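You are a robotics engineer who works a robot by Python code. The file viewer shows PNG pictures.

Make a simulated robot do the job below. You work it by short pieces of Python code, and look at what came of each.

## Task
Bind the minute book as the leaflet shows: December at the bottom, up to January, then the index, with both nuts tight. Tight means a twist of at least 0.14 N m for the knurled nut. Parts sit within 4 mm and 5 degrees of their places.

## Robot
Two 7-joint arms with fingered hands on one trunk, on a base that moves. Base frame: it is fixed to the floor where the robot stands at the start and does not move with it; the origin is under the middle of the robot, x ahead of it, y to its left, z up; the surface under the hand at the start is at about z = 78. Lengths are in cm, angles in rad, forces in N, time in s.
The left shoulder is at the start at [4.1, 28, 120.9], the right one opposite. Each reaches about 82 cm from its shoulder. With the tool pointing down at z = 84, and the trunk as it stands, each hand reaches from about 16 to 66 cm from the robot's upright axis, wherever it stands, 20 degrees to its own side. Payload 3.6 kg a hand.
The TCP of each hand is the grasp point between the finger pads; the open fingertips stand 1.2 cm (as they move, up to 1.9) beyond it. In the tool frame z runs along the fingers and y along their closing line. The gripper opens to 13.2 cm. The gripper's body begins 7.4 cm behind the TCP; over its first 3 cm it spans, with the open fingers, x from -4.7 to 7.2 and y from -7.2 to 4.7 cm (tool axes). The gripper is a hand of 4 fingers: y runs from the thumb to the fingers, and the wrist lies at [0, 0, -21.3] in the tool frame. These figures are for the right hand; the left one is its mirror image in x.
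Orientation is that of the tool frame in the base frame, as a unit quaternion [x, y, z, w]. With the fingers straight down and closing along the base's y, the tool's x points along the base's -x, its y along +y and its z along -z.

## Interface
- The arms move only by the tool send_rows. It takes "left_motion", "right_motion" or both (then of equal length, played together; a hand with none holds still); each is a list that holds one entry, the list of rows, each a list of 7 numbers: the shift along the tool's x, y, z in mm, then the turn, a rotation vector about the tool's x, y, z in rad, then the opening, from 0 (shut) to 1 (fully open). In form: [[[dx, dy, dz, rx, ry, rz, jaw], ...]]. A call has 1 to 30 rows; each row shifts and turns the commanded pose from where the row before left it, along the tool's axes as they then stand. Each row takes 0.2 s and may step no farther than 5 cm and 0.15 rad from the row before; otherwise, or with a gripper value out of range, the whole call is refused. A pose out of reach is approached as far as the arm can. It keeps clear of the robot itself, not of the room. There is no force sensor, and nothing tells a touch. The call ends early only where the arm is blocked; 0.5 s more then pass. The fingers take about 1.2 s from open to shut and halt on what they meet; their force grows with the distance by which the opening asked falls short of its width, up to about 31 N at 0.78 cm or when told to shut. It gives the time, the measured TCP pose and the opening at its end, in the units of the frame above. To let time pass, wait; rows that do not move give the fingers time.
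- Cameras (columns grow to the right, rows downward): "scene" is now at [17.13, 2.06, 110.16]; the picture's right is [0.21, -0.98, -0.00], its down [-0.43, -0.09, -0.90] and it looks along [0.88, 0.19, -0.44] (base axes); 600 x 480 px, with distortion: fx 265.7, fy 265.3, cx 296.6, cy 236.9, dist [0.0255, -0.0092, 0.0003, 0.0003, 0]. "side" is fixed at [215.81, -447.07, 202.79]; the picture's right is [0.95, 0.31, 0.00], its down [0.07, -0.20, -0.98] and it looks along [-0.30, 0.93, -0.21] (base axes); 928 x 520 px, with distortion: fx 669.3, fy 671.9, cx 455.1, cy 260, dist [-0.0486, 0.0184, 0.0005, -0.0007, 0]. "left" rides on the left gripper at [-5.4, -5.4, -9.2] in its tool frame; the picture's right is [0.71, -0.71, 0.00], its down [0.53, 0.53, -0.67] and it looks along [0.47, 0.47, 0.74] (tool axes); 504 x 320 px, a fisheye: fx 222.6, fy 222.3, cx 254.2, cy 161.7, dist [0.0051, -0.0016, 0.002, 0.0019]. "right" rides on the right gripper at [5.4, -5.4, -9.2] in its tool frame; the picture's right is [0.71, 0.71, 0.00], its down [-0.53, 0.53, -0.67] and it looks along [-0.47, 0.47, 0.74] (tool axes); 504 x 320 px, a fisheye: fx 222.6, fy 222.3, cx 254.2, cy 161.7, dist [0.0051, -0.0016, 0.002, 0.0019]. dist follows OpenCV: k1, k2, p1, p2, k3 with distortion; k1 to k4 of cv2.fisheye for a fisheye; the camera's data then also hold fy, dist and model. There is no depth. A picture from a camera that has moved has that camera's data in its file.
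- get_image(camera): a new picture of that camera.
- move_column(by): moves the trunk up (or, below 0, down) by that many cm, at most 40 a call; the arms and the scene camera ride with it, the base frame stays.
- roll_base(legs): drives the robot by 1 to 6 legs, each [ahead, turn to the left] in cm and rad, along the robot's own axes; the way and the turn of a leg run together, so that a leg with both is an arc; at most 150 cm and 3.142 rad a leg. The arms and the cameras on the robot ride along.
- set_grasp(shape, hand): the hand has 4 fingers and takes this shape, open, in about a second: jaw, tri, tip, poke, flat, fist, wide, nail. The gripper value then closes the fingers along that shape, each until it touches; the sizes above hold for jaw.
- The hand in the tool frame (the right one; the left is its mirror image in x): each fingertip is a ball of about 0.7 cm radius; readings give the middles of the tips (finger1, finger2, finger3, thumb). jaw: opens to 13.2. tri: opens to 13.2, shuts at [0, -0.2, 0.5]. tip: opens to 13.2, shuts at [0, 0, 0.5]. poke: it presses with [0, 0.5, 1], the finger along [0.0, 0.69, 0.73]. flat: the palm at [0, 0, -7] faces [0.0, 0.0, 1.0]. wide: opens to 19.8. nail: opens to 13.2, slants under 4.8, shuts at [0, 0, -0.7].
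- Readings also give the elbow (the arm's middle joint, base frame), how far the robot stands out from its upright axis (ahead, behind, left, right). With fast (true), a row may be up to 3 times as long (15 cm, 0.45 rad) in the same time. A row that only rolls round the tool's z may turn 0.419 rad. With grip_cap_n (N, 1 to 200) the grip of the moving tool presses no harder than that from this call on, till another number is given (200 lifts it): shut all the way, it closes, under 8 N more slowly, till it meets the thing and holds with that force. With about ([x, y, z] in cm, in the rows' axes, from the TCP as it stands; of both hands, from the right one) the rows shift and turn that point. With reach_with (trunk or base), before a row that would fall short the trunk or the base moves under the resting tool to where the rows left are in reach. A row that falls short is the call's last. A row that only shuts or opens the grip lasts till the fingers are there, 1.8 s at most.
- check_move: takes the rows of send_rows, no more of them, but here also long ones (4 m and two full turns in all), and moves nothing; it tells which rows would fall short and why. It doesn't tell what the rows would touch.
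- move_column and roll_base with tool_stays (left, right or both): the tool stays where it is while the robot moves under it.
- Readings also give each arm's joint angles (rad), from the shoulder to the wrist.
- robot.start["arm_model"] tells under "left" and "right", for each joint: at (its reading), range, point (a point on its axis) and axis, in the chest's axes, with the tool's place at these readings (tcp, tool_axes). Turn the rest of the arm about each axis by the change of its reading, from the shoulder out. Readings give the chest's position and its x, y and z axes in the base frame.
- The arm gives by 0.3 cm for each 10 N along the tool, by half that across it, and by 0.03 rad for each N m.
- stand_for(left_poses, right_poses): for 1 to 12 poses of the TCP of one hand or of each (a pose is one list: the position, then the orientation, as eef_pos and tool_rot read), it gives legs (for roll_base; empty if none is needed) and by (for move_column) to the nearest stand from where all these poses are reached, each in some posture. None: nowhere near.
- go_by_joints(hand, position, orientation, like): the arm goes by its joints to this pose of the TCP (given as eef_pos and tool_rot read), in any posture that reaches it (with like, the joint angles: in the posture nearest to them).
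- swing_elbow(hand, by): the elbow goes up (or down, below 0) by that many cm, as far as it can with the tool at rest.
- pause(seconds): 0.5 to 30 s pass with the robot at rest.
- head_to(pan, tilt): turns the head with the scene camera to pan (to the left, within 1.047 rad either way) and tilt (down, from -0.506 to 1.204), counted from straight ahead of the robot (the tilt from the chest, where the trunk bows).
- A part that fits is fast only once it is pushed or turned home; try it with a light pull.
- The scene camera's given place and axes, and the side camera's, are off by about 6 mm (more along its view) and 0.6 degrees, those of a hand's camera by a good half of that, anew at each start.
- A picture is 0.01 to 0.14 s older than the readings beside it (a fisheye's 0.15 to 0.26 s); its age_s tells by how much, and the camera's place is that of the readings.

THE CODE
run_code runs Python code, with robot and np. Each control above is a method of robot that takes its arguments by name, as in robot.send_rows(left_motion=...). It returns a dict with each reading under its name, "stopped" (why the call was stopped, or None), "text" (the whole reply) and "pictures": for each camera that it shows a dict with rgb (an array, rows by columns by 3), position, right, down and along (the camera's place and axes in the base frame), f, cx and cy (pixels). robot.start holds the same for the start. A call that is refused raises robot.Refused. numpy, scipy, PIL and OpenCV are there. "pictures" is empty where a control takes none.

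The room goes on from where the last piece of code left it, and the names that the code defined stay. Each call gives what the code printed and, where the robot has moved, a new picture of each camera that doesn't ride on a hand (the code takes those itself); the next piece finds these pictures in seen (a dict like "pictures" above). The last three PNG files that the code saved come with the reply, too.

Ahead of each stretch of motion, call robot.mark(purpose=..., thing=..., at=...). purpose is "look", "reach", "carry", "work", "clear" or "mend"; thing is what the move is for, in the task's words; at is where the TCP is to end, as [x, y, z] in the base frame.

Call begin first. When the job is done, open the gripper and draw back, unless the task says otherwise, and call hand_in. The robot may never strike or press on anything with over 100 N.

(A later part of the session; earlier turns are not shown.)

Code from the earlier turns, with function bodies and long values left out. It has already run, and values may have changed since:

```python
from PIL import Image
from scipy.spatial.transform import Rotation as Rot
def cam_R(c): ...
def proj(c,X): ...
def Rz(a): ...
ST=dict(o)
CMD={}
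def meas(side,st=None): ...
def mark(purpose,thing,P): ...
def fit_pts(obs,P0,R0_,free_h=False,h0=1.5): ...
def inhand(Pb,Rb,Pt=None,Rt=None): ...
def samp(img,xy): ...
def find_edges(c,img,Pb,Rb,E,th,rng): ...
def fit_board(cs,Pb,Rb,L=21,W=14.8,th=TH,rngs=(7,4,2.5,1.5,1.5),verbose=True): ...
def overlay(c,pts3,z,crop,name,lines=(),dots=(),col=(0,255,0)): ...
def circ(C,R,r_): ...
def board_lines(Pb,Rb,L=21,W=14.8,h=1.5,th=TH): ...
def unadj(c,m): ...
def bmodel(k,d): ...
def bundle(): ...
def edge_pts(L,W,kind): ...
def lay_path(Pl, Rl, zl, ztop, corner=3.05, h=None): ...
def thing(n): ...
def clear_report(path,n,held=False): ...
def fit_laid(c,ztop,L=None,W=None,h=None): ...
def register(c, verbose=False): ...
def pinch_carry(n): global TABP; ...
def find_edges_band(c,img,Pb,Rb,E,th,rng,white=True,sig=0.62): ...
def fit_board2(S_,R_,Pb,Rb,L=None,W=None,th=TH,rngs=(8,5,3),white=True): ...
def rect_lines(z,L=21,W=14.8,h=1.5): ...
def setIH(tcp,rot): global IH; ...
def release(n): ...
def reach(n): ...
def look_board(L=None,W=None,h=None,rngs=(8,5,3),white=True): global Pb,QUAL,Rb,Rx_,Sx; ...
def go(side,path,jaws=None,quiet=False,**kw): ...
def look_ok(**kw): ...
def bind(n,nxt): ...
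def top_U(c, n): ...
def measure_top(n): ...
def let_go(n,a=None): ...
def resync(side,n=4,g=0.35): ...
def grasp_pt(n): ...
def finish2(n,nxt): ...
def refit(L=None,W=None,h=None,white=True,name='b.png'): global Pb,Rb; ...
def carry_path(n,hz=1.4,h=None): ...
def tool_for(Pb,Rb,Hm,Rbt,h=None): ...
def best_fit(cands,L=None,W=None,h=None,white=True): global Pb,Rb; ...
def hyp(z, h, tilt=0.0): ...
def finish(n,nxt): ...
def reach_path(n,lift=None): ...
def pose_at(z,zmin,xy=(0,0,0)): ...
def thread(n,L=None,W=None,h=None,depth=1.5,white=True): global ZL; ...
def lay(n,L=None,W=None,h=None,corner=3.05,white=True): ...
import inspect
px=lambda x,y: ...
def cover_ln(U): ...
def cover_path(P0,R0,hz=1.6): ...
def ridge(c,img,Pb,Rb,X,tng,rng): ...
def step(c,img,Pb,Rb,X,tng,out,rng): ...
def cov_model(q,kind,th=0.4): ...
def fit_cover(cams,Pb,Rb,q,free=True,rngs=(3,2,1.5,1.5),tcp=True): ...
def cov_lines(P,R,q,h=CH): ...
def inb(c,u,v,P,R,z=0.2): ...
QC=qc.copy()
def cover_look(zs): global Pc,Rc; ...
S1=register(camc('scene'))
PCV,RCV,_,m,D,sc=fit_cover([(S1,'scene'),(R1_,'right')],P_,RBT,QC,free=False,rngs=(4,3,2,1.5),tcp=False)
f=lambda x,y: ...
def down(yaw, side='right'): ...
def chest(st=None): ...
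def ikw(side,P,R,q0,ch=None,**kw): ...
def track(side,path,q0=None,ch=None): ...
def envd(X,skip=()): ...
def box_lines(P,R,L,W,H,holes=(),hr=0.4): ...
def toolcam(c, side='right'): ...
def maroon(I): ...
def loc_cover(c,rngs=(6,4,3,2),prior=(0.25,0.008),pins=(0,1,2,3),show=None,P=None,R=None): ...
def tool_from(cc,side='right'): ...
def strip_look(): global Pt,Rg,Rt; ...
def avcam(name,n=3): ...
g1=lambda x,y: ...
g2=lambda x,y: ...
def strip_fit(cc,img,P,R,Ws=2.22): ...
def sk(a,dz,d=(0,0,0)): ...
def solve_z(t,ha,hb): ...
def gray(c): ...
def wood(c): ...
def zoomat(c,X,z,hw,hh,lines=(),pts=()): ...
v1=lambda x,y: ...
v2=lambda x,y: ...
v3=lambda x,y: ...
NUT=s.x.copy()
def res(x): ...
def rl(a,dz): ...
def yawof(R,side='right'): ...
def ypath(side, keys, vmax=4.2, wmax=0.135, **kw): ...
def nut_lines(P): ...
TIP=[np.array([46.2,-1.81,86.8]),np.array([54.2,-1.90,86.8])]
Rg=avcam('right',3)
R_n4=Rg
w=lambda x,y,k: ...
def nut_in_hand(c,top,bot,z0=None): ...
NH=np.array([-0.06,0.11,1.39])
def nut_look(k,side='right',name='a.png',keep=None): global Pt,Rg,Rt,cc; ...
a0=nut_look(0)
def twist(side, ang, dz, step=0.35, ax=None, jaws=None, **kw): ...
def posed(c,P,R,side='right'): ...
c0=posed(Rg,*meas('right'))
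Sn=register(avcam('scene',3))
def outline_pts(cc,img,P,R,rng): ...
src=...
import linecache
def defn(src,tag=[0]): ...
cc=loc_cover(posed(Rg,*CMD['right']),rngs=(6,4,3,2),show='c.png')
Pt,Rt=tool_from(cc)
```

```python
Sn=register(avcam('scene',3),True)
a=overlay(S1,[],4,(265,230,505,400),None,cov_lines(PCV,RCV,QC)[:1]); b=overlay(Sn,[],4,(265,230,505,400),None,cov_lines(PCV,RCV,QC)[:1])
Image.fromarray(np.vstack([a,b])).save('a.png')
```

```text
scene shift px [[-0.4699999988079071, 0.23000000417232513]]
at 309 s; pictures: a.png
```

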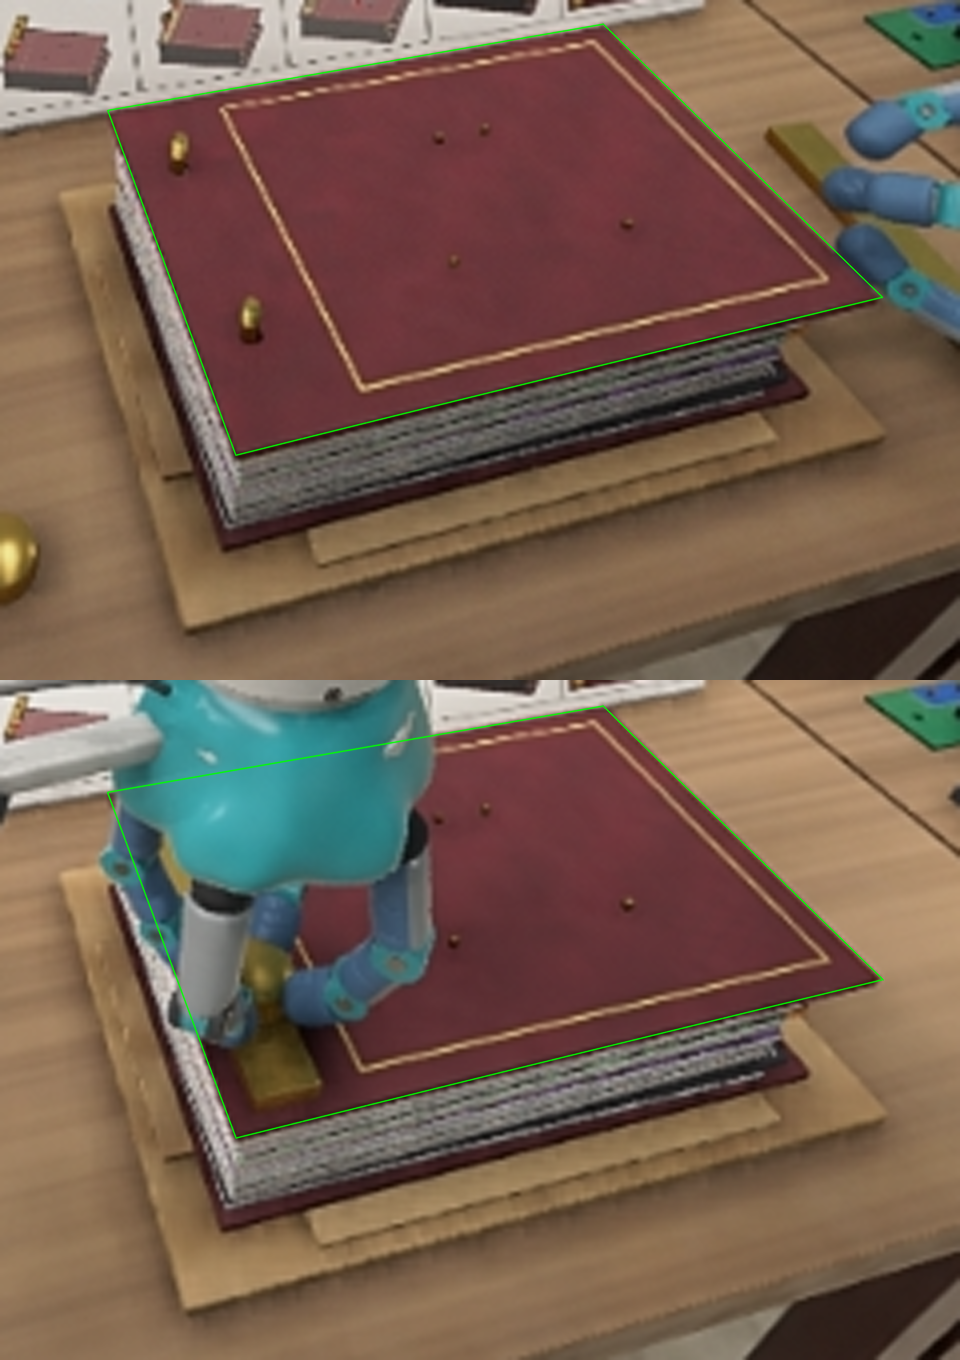

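```python
print({k:v for k,v in robot.get_image(camera='right')['pictures']['right'].items() if k!='rgb'})
ST=dict(robot.pause(seconds=0.5)); P,R=meas('right'); print((P-CMD['right'][0]).round(2))
a1=nut_look(0,keep=a0); loc_cover(Rg,show='c.png');
```

```text
{'position': array([43.54, 15.1 , 96.83]), 'right': array([0.96, 0.27, 0.  ]), 'down': array([ 0.2 , -0.71,  0.67]), 'along': array([ 0.18, -0.65, -0.74]), 'f': 222.6, 'cx': 254.2, 'cy': 161.7, 'fy': 222.3, 'dist': array([ 0.01, -0.  ,  0.  ,  0.  ]), 'model': 'fisheye', 'age_s': 0.194}
[-0.14 -0.11  0.23]
loc: pts 89 rms 0.25 pins [ 0.1 -0.2 -0.  -0.4] shift [-0.26 -0.13 -0.01] rot [ 3.8 -3.6  6.8]
tool-cmd [-0.08 -0.04  0.19] [-3.6 -7.1  8.6] nut base - tip [-0.07  0.06 -0.52]
loc: pts 89 rms 0.25 pins [ 0.1 -0.2 -0.  -0.4] shift [-0.26 -0.13 -0.01] rot [ 3.8 -3.6  6.8]
at 310 s; pictures: scene, side, a.png, c.png
```

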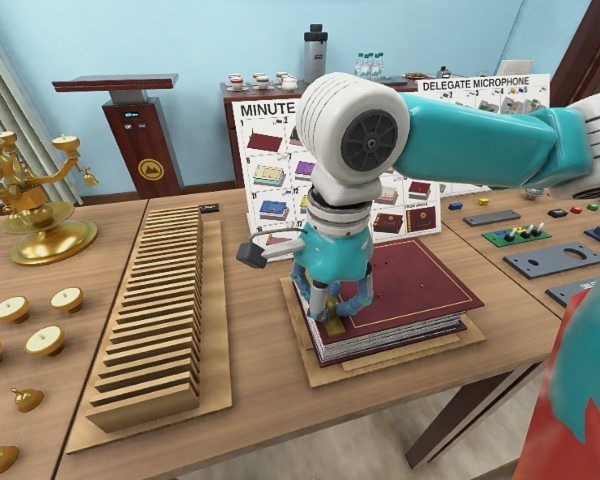

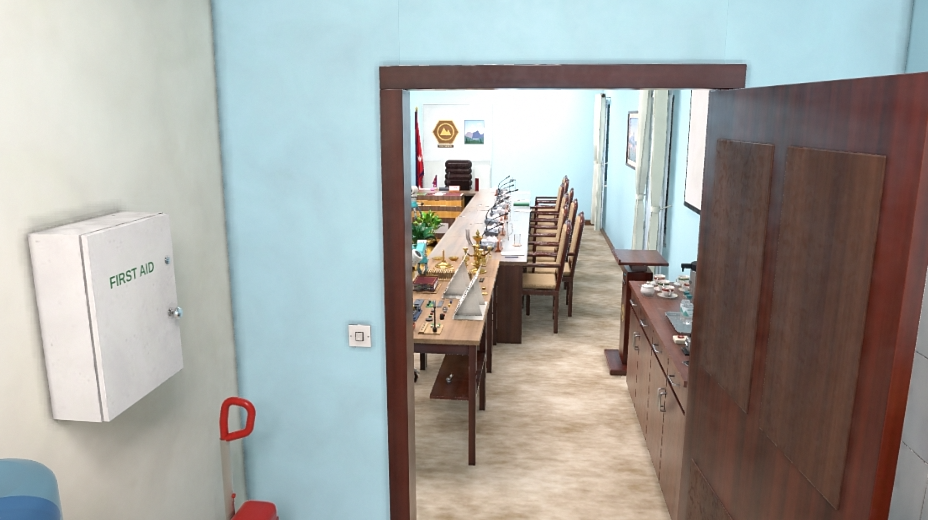

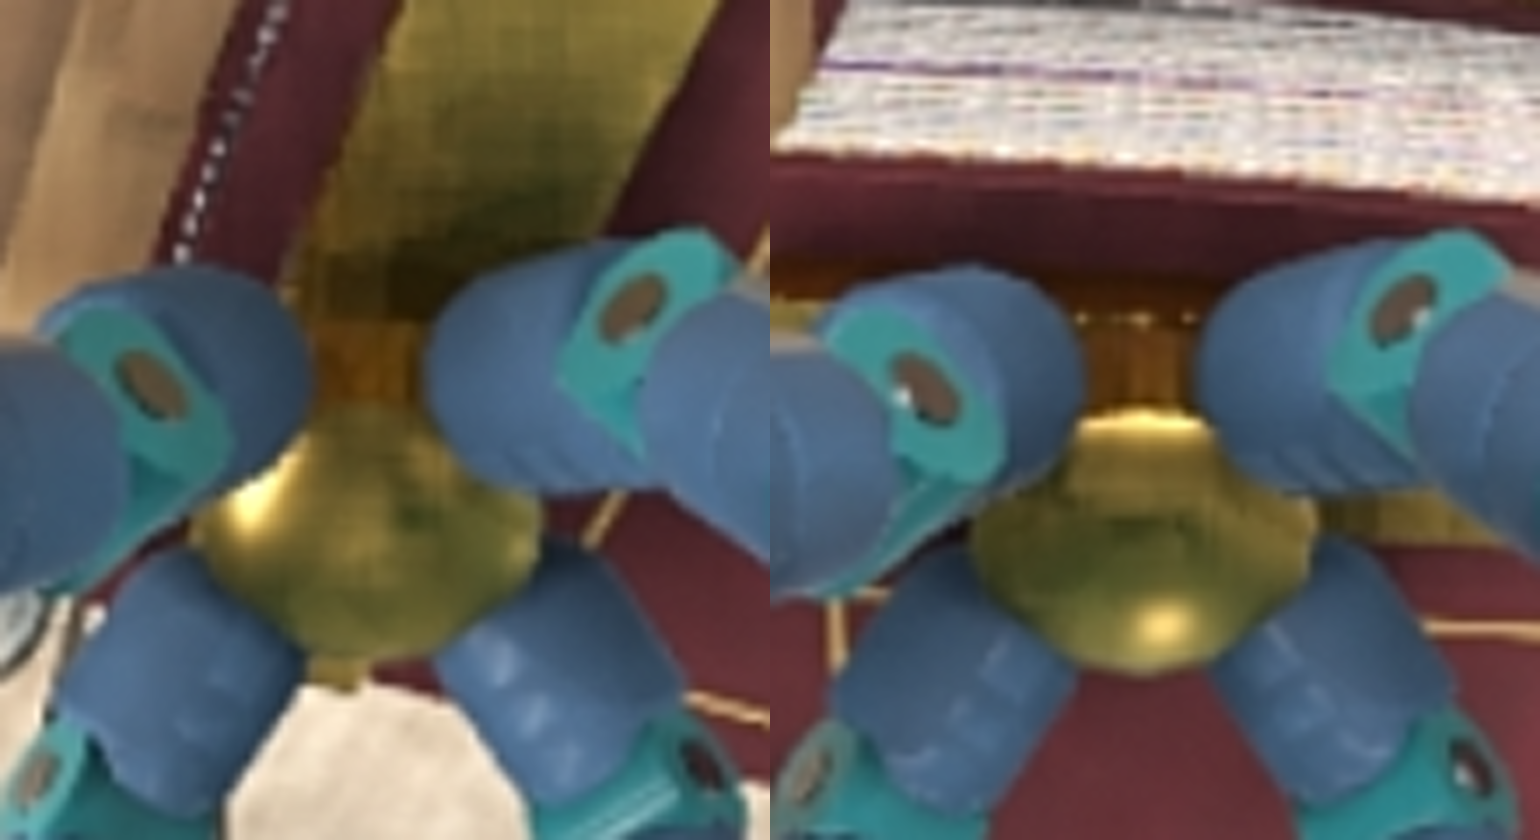

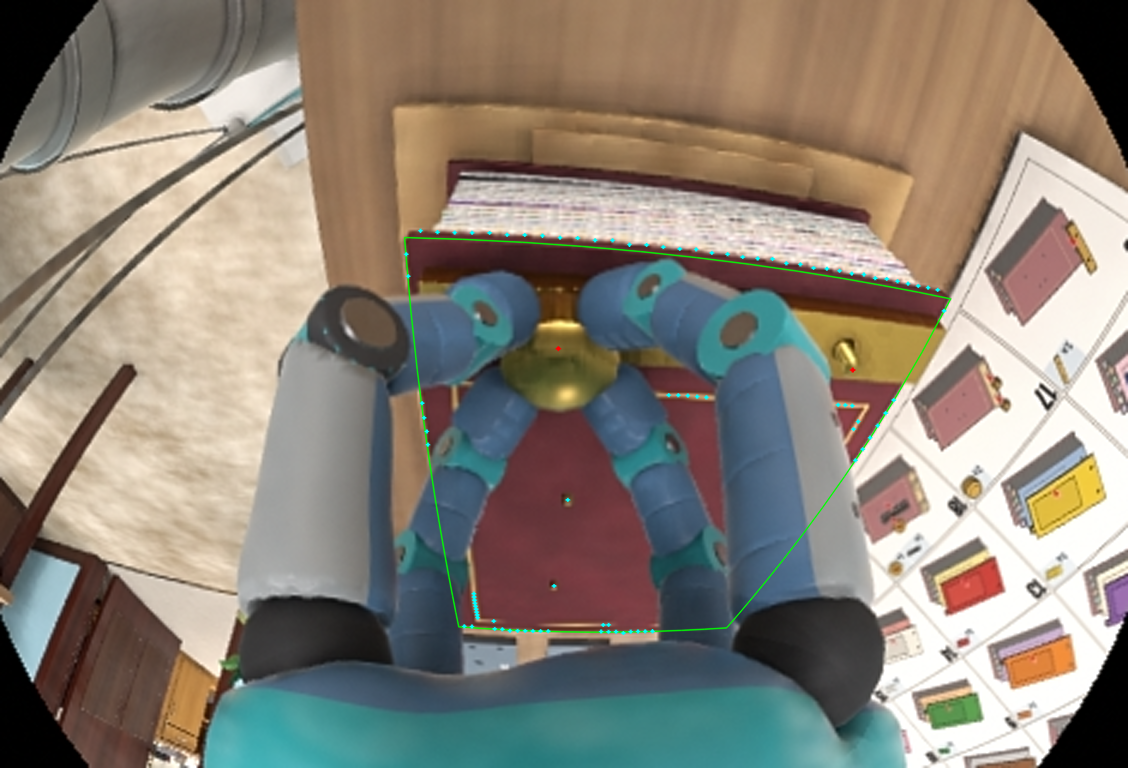

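```python
P0,R0=CMD['right']; R_t2=Rg
go('right',[(P0+[0,0,0.25],R0),(P0+[0,0,0.5],R0),(P0+[0,0,0.5],R0),(P0+[0,0,0.5],R0)])
a2=nut_look(0,keep=a1); print(ST['right_fingertips'])
```

```text
t 310.9 rows 4 TCP [46.11 -1.76 87.81] err [-0.04 -0.17 -0.17] [-5. -4.  4.] w 2.14 q [ 0.34  0.78 -0.8   2.26  0.79 -1.79  2.31] elbow [ 45. -30. 105.] stopped None
loc: pts 81 rms 0.25 pins [ 0.  -0.5 -0.  -0.3] shift [-0.13 -0.02 -0.11] rot [ 2.  -2.8  7.6]
tool-cmd [-0.04 -0.05 -0.14] [-4.1 -5.3  9.5] nut base - tip [-0.04  0.04 -0.35]
[[1.64, 0.05, 0.54], [0.06, 1.66, 0.52], [-1.64, 0.0, 0.53], [-0.04, -1.6, 0.39]]
at 311 s; pictures: scene, side, a.png
```

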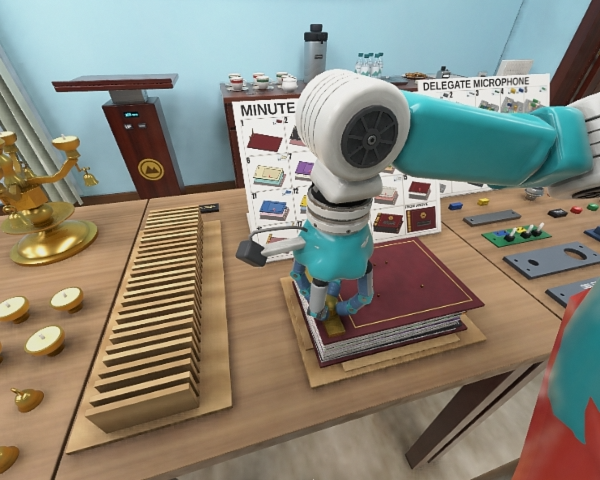

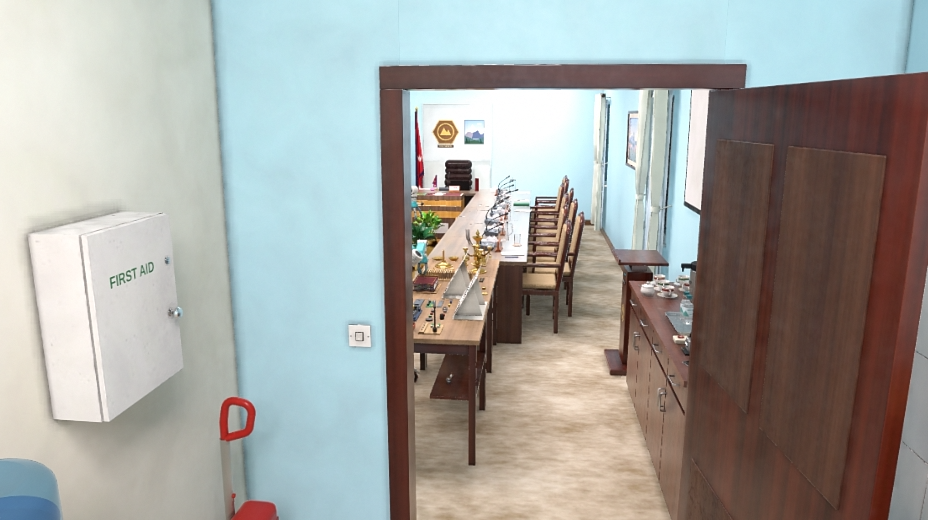

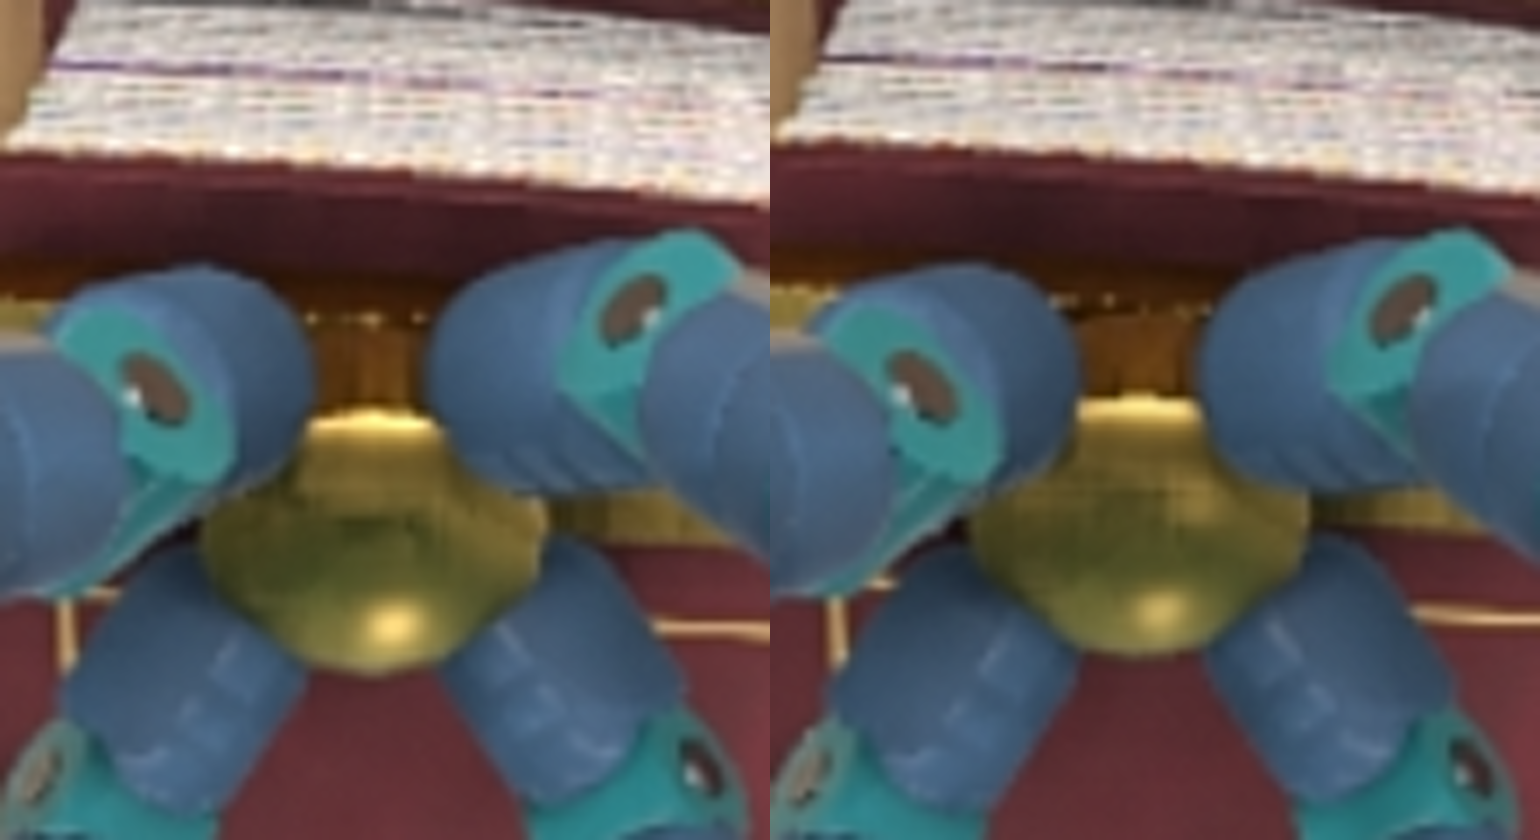

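```python
def twist_rows(P0,R0,ang,dz,step=0.42,ax=None):
    ax=np.zeros(3) if ax is None else ax; C=P0+R0@ax
    n=max(2,int(np.ceil(abs(ang)/step+0.8))); w_=np.ones(n); w_[0]=w_[-1]=0.6; f=np.cumsum(w_)/w_.sum()
    return [(C-Rz(-ang*x)@R0@ax+[0,0,dz*x],Rz(-ang*x)@R0) for x in f]
def fit_nut(cc,P,rng=4,show=None):
    # near-side rims of the drum, between the fingers: returns the height of its base with its axis at P
    img=cc['rgb'].astype(float); d=cc['position']-P; a0_=np.arctan2(d[1],d[0]); out=[]
    for a in a0_+np.linspace(-0.45,0.45,7):
        zs=np.arange(0.6,2.2,0.01); X=np.c_[np.full(len(zs),P[0]+NUT[3]*np.cos(a)),np.full(len(zs),P[1]+NUT[3]*np.sin(a)),P[2]+zs]
        I=samp(img,proj(cc,X)); g=I[:,1]/(I[:,0]+5); dg=g[10:]-g[:-10]; out.append(zs[5+np.argmax(dg)])
    return P[2]+np.median(out)-NUT[4],np.std(out)
def nut_open_look(k,side='right'):
    global cc,Rg
    Rg=avcam(side,3); cc=loc_cover(posed(Rg,*CMD[side],side)); Pt,Rt=tool_from(cc,side)
    zb,sd=fit_nut(cc,TIP[k]*[1,1,0]+[0,0,86.2]); print('tool-cmd',(Pt-CMD[side][0]).round(2),(Rot.from_matrix(Rt@CMD[side][1].T).as_rotvec()*1000).round(1),'tool-post',(Pt-TIP[k]).round(2),'nut base z %.2f sd %.2f'%(zb,sd))
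    return overlay(cc,[],7,(200,75,310,195),None,nut_lines([*TIP[k][:2],zb])),zb
P0,R0=CMD['right']; P0=P0+[0,0,-0.22]
pa=[(P0,R0),(P0,R0)]+twist_rows(P0,R0,-5.4,0); pa+=[pa[-1]]
go('right',pa,jaws=[0.0]+[0.27]*(len(pa)-1),fast=True); print(ST["right joints allow a turn about the tool's z of"])
b1,zb=nut_open_look(0); Image.fromarray(b1).save('a.png')
```

```text
t 315.5 rows 17 TCP [46.03 -1.69 87.97] err [-0.11 -0.1   0.21] [-4.  0.  2.] w 3.54 q [ 1.23  1.   -1.84  2.28  1.01 -1.09 -2.56] elbow [ 57. -24. 124.] stopped None
[6.283, -1.047]
loc: pts 175 rms 0.30 pins [ 0.1 -0.3 -0.  -0.3] shift [-0.02  0.06  0.14] rot [0.2 3.1 2.3]
tool-cmd [-0.04  0.05  0.15] [0.2 3.1 2.3] tool-post [-0.09  0.27  1.11] nut base z 86.49 sd 0.07
at 315 s; pictures: scene, side, a.png
```

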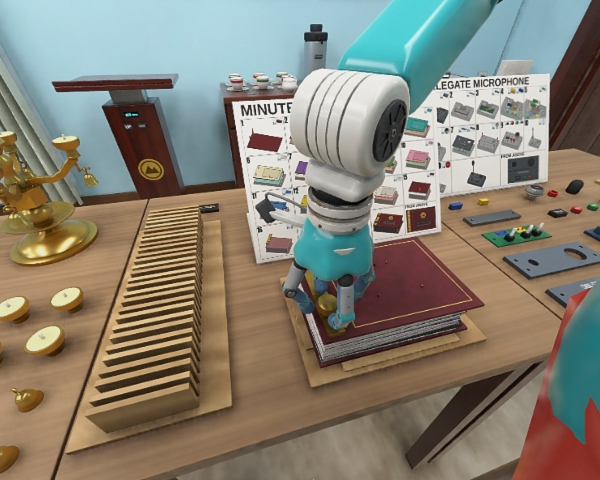

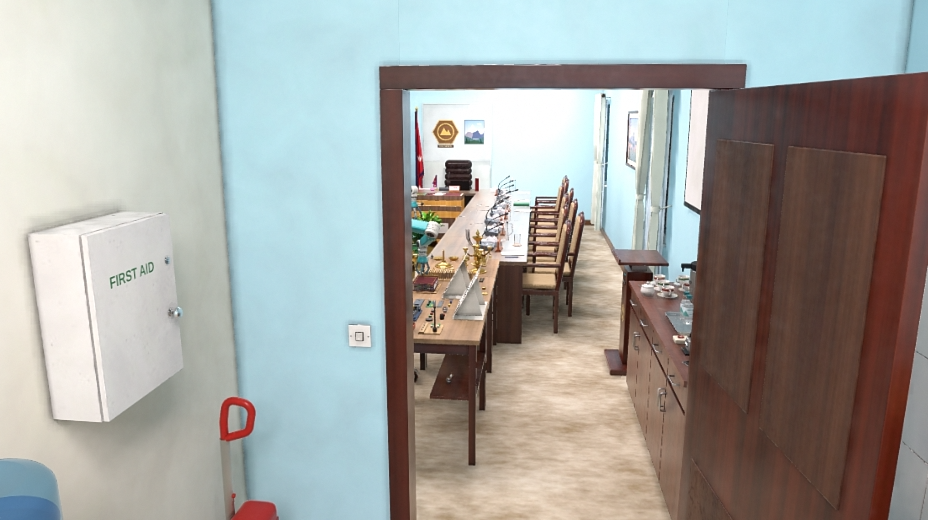

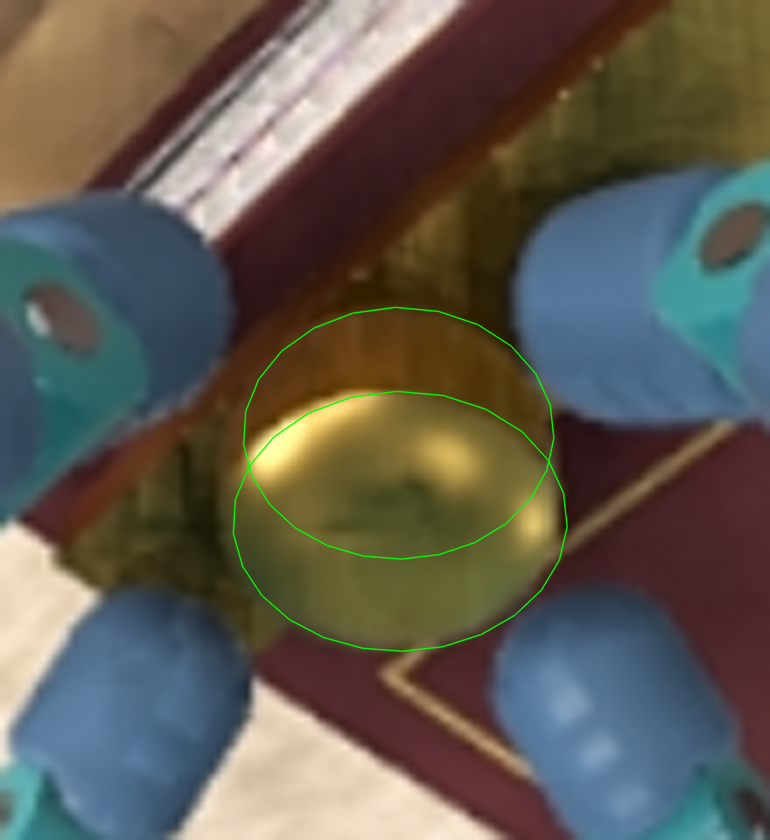

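```python
def img_yaw(A,B_,side='right'):
    # turn of the hand about the upright between two pictures, from the static background
    ca=loc_cover(posed(A,*CMD[side],side)); cb=loc_cover(posed(B_,*CMD[side],side))
    return Rot.from_matrix(cam_R(ca)@cam_R(cb).T).as_rotvec()*1000,(tool_from(ca,side)[0]-tool_from(cb,side)[0])
def stroke(k,ang,dz,side='right',cap=14,shift=(0,0,0)):
    global RA,RB
    P0,R0=CMD[side]; P0=P0+shift
    pa=([(P0,R0)] if np.any(shift) else [])+[(P0,R0)]+twist_rows(P0,R0,ang,dz); pa+=[pa[-1]]
    go(side,pa,jaws=([0.27] if np.any(shift) else [])+[0.0]*(len(pa)-bool(np.any(shift))),fast=True,grip_cap_n=cap)
    RA=avcam(side,3)
    go(side,[CMD[side],CMD[side]],jaws=0.27); RB=avcam(side,3)
    dy,dp=img_yaw(RA,RB,side); print('spring-back mrad',dy.round(1),'cm',dp.round(2))
    b,zb=nut_open_look(k,side); Image.fromarray(np.hstack([overlay(RA,[],7,(200,75,310,195),None),b])).save('a.png'); return dy[2],zb
rt=CMD['right'][1]@np.array([.707,.707,0])
stroke(0,5.5,-0.1,shift=0.1*rt+[0,0,-0.05])
```

```text
t 319.4 rows 17 TCP [46.12 -1.79 87.71] err [-0.09 -0.13  0.1 ] [-3.  3. -4.] w 2.1 q [ 0.32  0.78 -0.78  2.26  0.79 -1.79  2.4 ] elbow [ 44. -31. 105.] stopped None
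t 320.8 rows 2 TCP [46.14 -1.61 87.67] err [-0.07  0.05  0.06] [-1.  2.  3.] w 3.57 q [ 0.32  0.78 -0.78  2.26  0.79 -1.79  2.39] elbow [ 44. -30. 105.] stopped None
loc: pts 114 rms 0.24 pins [-0.6  0.1 -0.1 -0.1] shift [-0.11 -0.03 -0.04] rot [-4.5 11.  37.1]
loc: pts 107 rms 0.27 pins [-0.2  0.2 -0.2 -0.1] shift [ 0.07 -0.01 -0.08] rot [-5.6  6.1  5. ]
spring-back mrad [ 1.2  5.  32. ] cm [ 0.01 -0.01  0.04]
loc: pts 105 rms 0.27 pins [-0.2  0.2 -0.2 -0.1] shift [ 0.07 -0.01 -0.07] rot [-5.3  5.8  5. ]
tool-cmd [ 0.06 -0.06 -0.03] [-5.3  5.8  5. ] tool-post [0.07 0.08 0.78] nut base z 86.23 sd 0.02
at 321 s; pictures: scene, side, a.png
```

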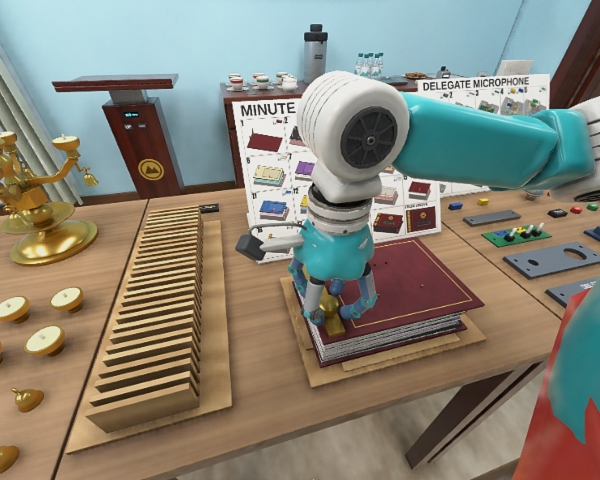

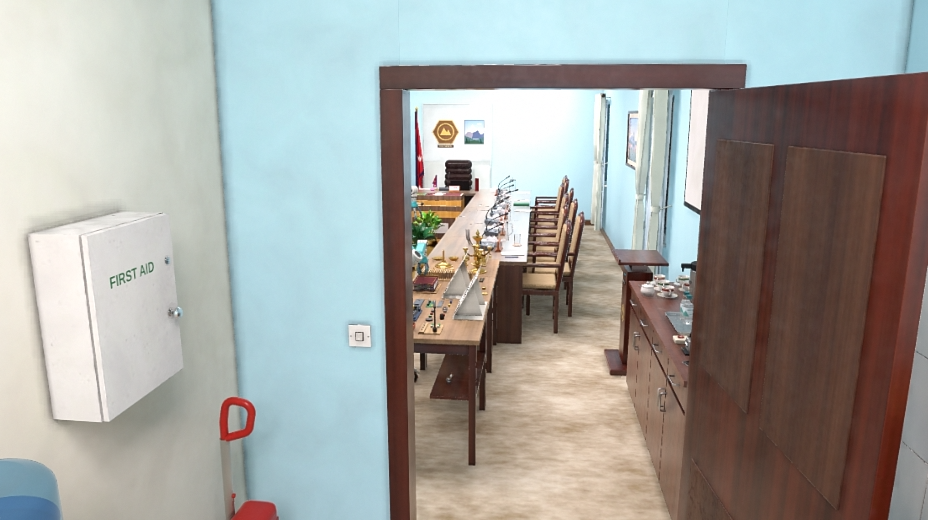

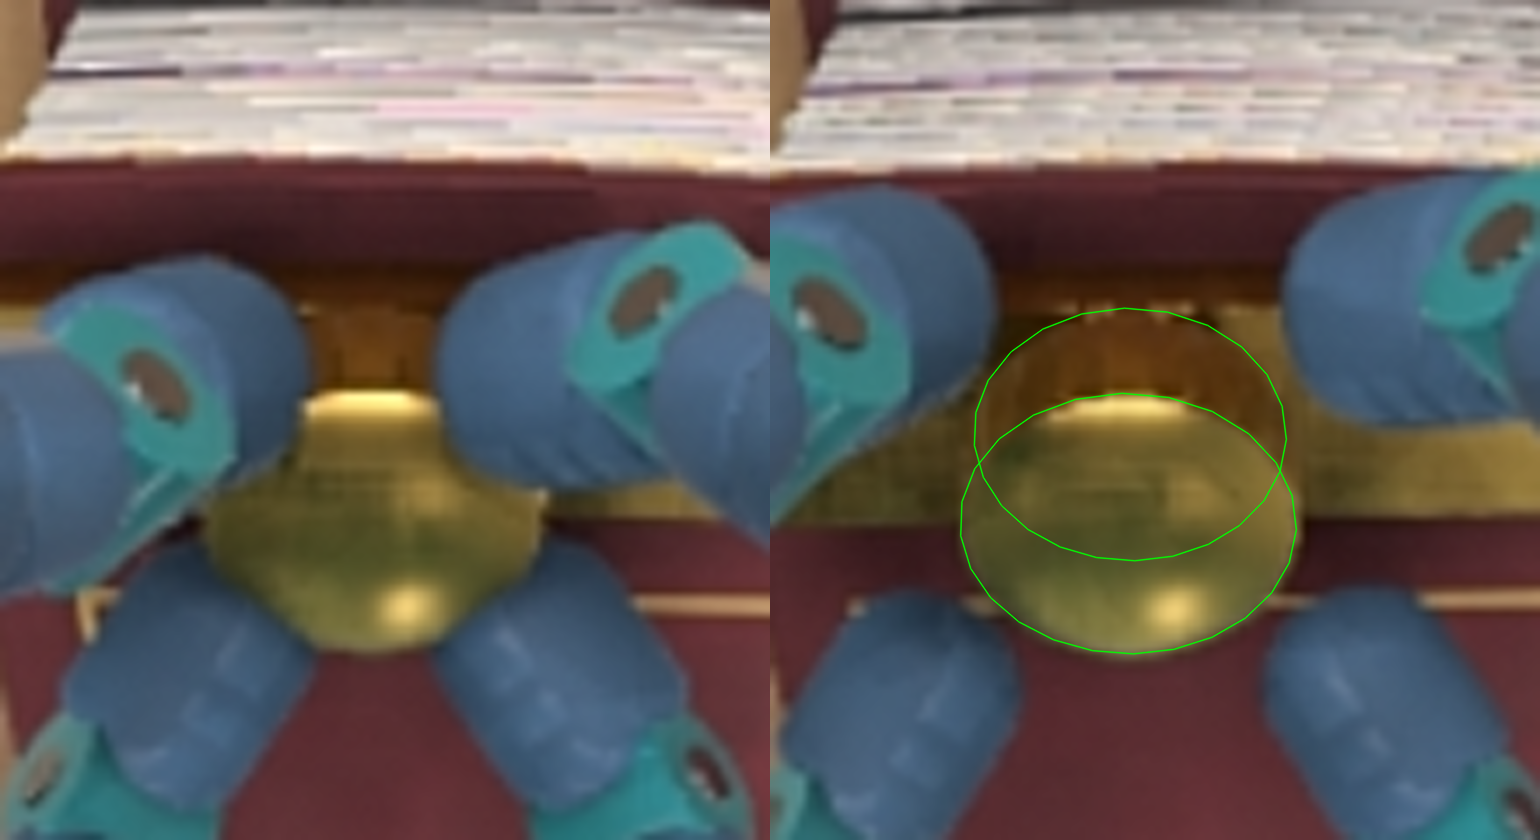

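```python
c2=loc_cover(R_t2); print(fit_nut(c2,TIP[0]*[1,1,0]+[0,0,86.2]),tool_from(c2)[0].round(2))
c3=loc_cover(RB); print(fit_nut(c3,TIP[0]*[1,1,0]+[0,0,86.2]),tool_from(c3)[0].round(2))
Sn=register(avcam('scene',3)); overlay(Sn,[],12,(295,270,375,345),'a.png',nut_lines([*TIP[0][:2],86.13]));
```

```text
loc: pts 89 rms 0.25 pins [ 0.1 -0.2 -0.  -0.4] shift [-0.26 -0.13 -0.01] rot [ 3.8 -3.6  6.8]
(np.float64(86.30190771237143), np.float64(0.2703285982289116)) [46.07 -1.63 87.67]
loc: pts 108 rms 0.28 pins [-0.2  0.2 -0.2 -0.1] shift [-0.04 -0.06 -0.21] rot [-4.6  5.8  1.7]
(np.float64(86.24190771237143), np.float64(0.01829464067837953)) [46.28 -1.72 87.59]
at 321 s; pictures: a.png
```

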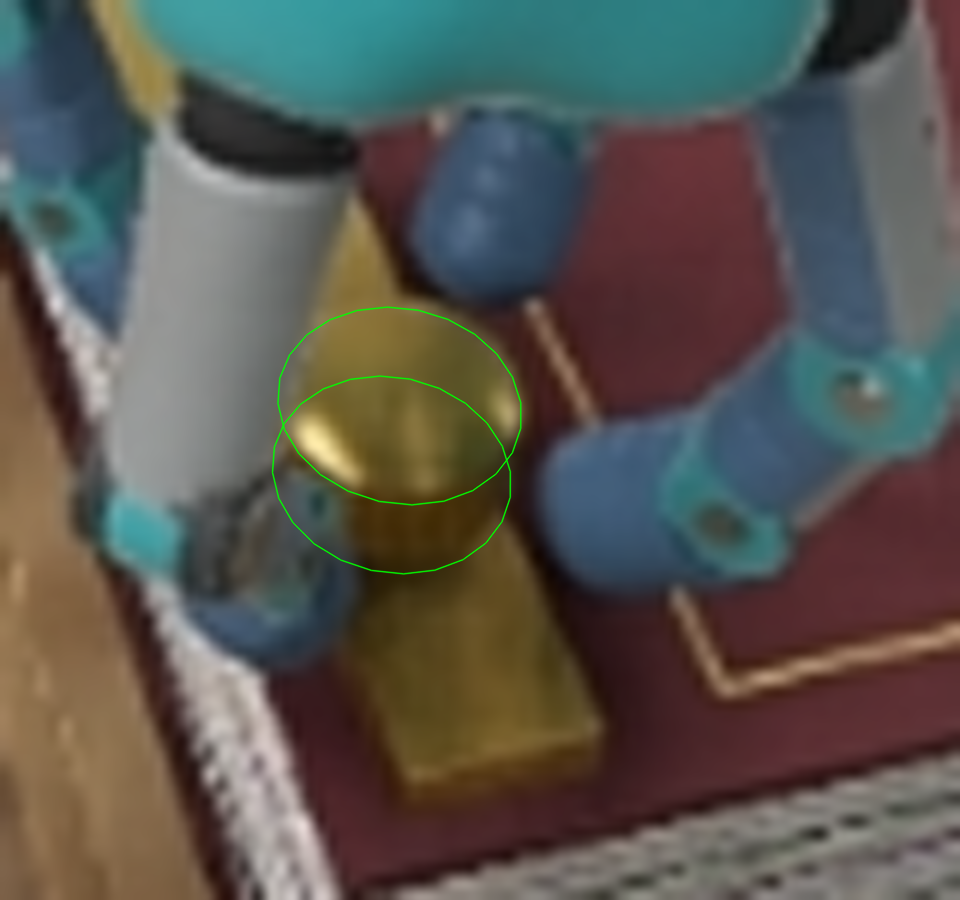

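```python
def stroke(k,ang,dz,side='right',cap=14,back=None,shift=(0,0,0),force_open=True):
    global RA,RB,ST
    P0,R0=CMD[side]
    if back:
        pb=twist_rows(P0,R0,-back,0); pb=[(p+np.array(shift)*(i+1)/len(pb),r_) for i,(p,r_) in enumerate(pb)]
        go(side,pb,jaws=0.27,fast=True,quiet=True); P0,R0=CMD[side]
    pa=[(P0,R0)]+twist_rows(P0,R0,ang,dz)
    go(side,pa,jaws=0.0,fast=True,grip_cap_n=cap)
    ST=dict(robot.pause(seconds=0.5)); RA=avcam(side,3)
    go(side,[CMD[side]],jaws=0.27); RB=avcam(side,3)
    dy,dp=img_yaw(RA,RB,side); print('spring-back mrad',dy.round(1),'cm',dp.round(2))
    b,zb=nut_open_look(k,side); Image.fromarray(np.hstack([overlay(RA,[],7,(200,75,310,195),None),b])).save('a.png'); return dy[2],zb
stroke(0,5.5,-0.11,back=5.5)
```

```text
t 328.2 rows 15 TCP [46.13 -1.47 87.54] err [-0.09  0.19  0.04] [ 1.  4. -6.] w 2.15 q [ 0.33  0.78 -0.79  2.26  0.79 -1.78  2.4 ] elbow [ 45. -30. 105.] stopped None
t 330.1 rows 1 TCP [46.16 -1.73 87.58] err [-0.06 -0.07  0.08] [-4.  1. -2.] w 3.64 q [ 0.33  0.78 -0.79  2.26  0.79 -1.79  2.4 ] elbow [ 44. -30. 105.] stopped None
loc: pts 114 rms 0.28 pins [ 0. -0. -0.  0.] shift [ 0.01  0.16 -0.12] rot [-4.9  5.3 -3.5]
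loc: pts 110 rms 0.29 pins [-0.1 -0.1  0.  -0.3] shift [ 0.07 -0.02 -0.1 ] rot [-9.5  4.7  1. ]
spring-back mrad [ 4.6  0.6 -4.5] cm [-0.1   0.22 -0.05]
loc: pts 110 rms 0.29 pins [-0.1 -0.1 -0.  -0.3] shift [ 0.07 -0.02 -0.09] rot [-9.3  4.8  0.8]
tool-cmd [ 0.04 -0.1  -0.02] [-9.3  4.8  0.8] tool-post [0.05 0.04 0.68] nut base z 86.15 sd 0.03
at 330 s; pictures: scene, side, a.png
```

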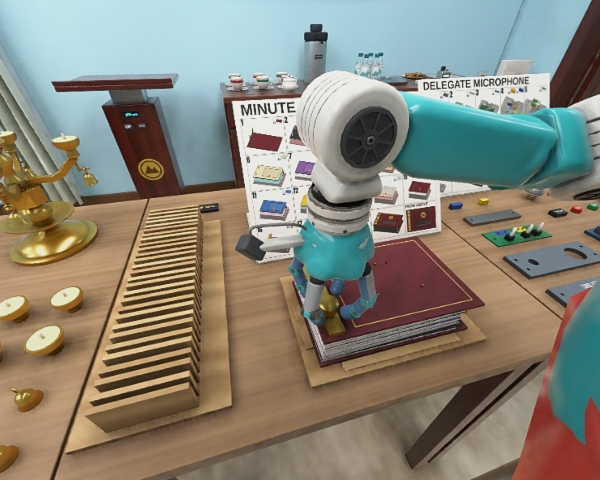

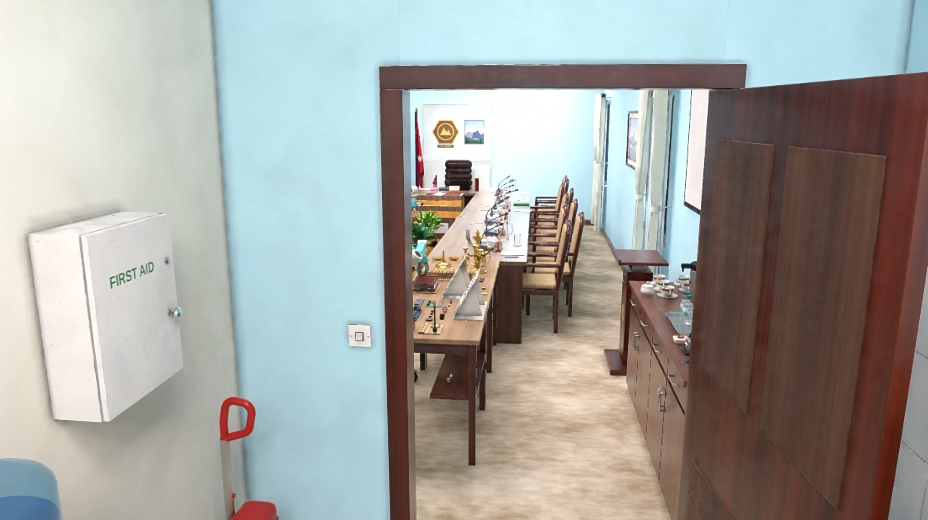

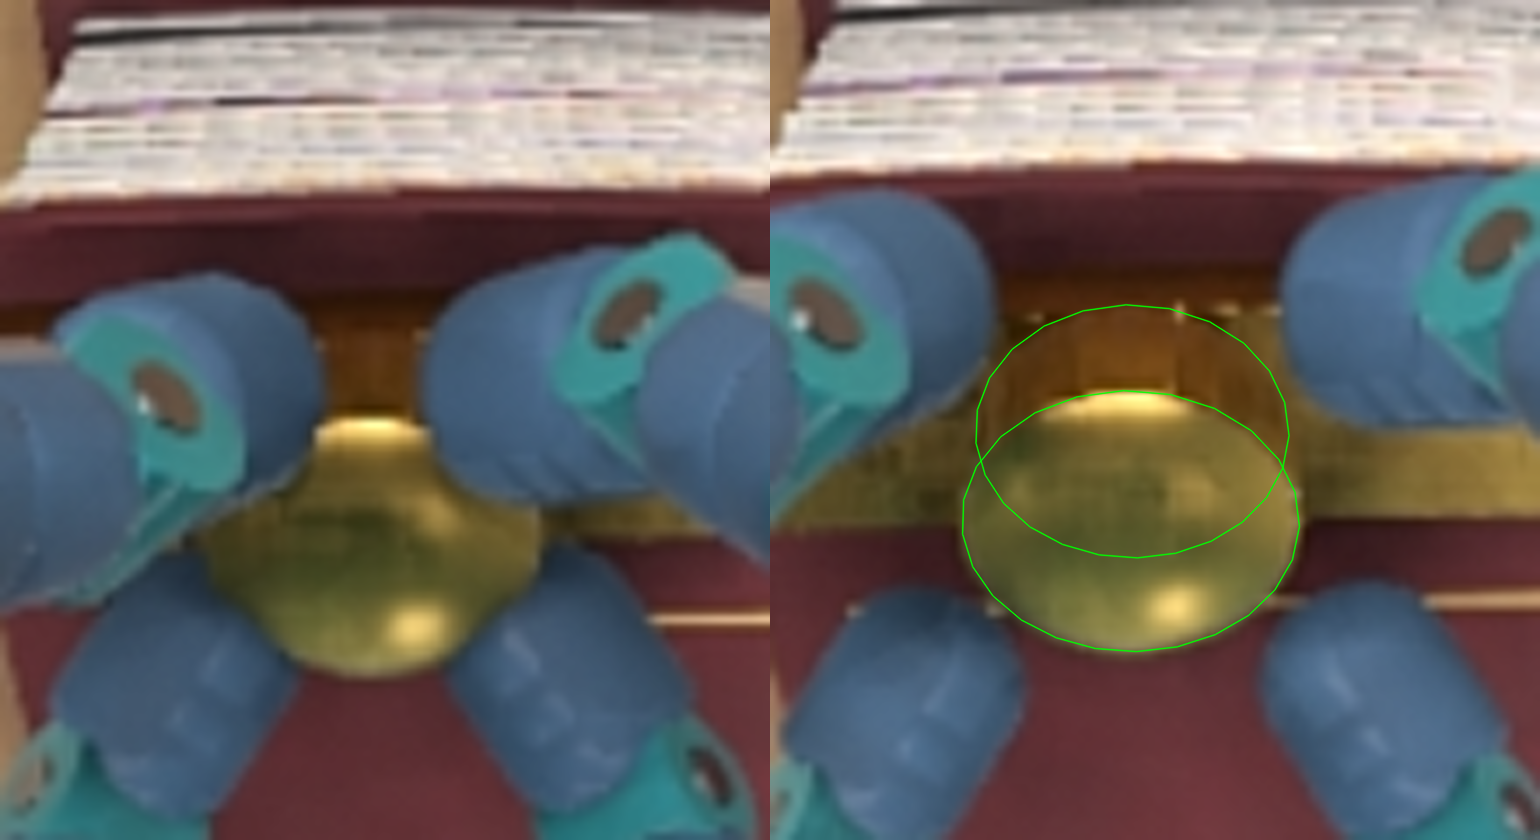

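```python
stroke(0,5.5,-0.07,back=5.5,shift=(0,-0.12,0.03))
```

```text
t 337.1 rows 15 TCP [46.08 -1.84 87.55] err [-0.13 -0.06  0.09] [ 1.  2. -6.] w 2.32 q [ 0.31  0.78 -0.78  2.26  0.78 -1.78  2.39] elbow [ 44. -31. 105.] stopped None
t 338.8 rows 1 TCP [46.09 -1.89 87.51] err [-0.12 -0.1   0.05] [1. 2. 3.] w 3.65 q [ 0.31  0.78 -0.78  2.26  0.78 -1.78  2.38] elbow [ 44. -31. 105.] stopped None
loc: pts 119 rms 0.27 pins [ 0.  -0.1  0.1 -0.1] shift [ 0.   -0.02 -0.09] rot [-1.5  2.9 -2.7]
loc: pts 109 rms 0.29 pins [ 0.  -0.3 -0.2 -0.1] shift [ 0.   -0.04 -0.1 ] rot [-1.6  3.6  3.1]
spring-back mrad [ 0.1 -0.7 -5.8] cm [-0.04  0.02  0.01]
loc: pts 110 rms 0.29 pins [-0.  -0.2 -0.1 -0.1] shift [ 0.   -0.04 -0.1 ] rot [-1.4  3.6  3.1]
tool-cmd [-0.01 -0.06 -0.09] [-1.4  3.6  3.1] tool-post [ 0.01 -0.03  0.57] nut base z 86.08 sd 0.01
at 339 s; pictures: scene, side, a.png
```

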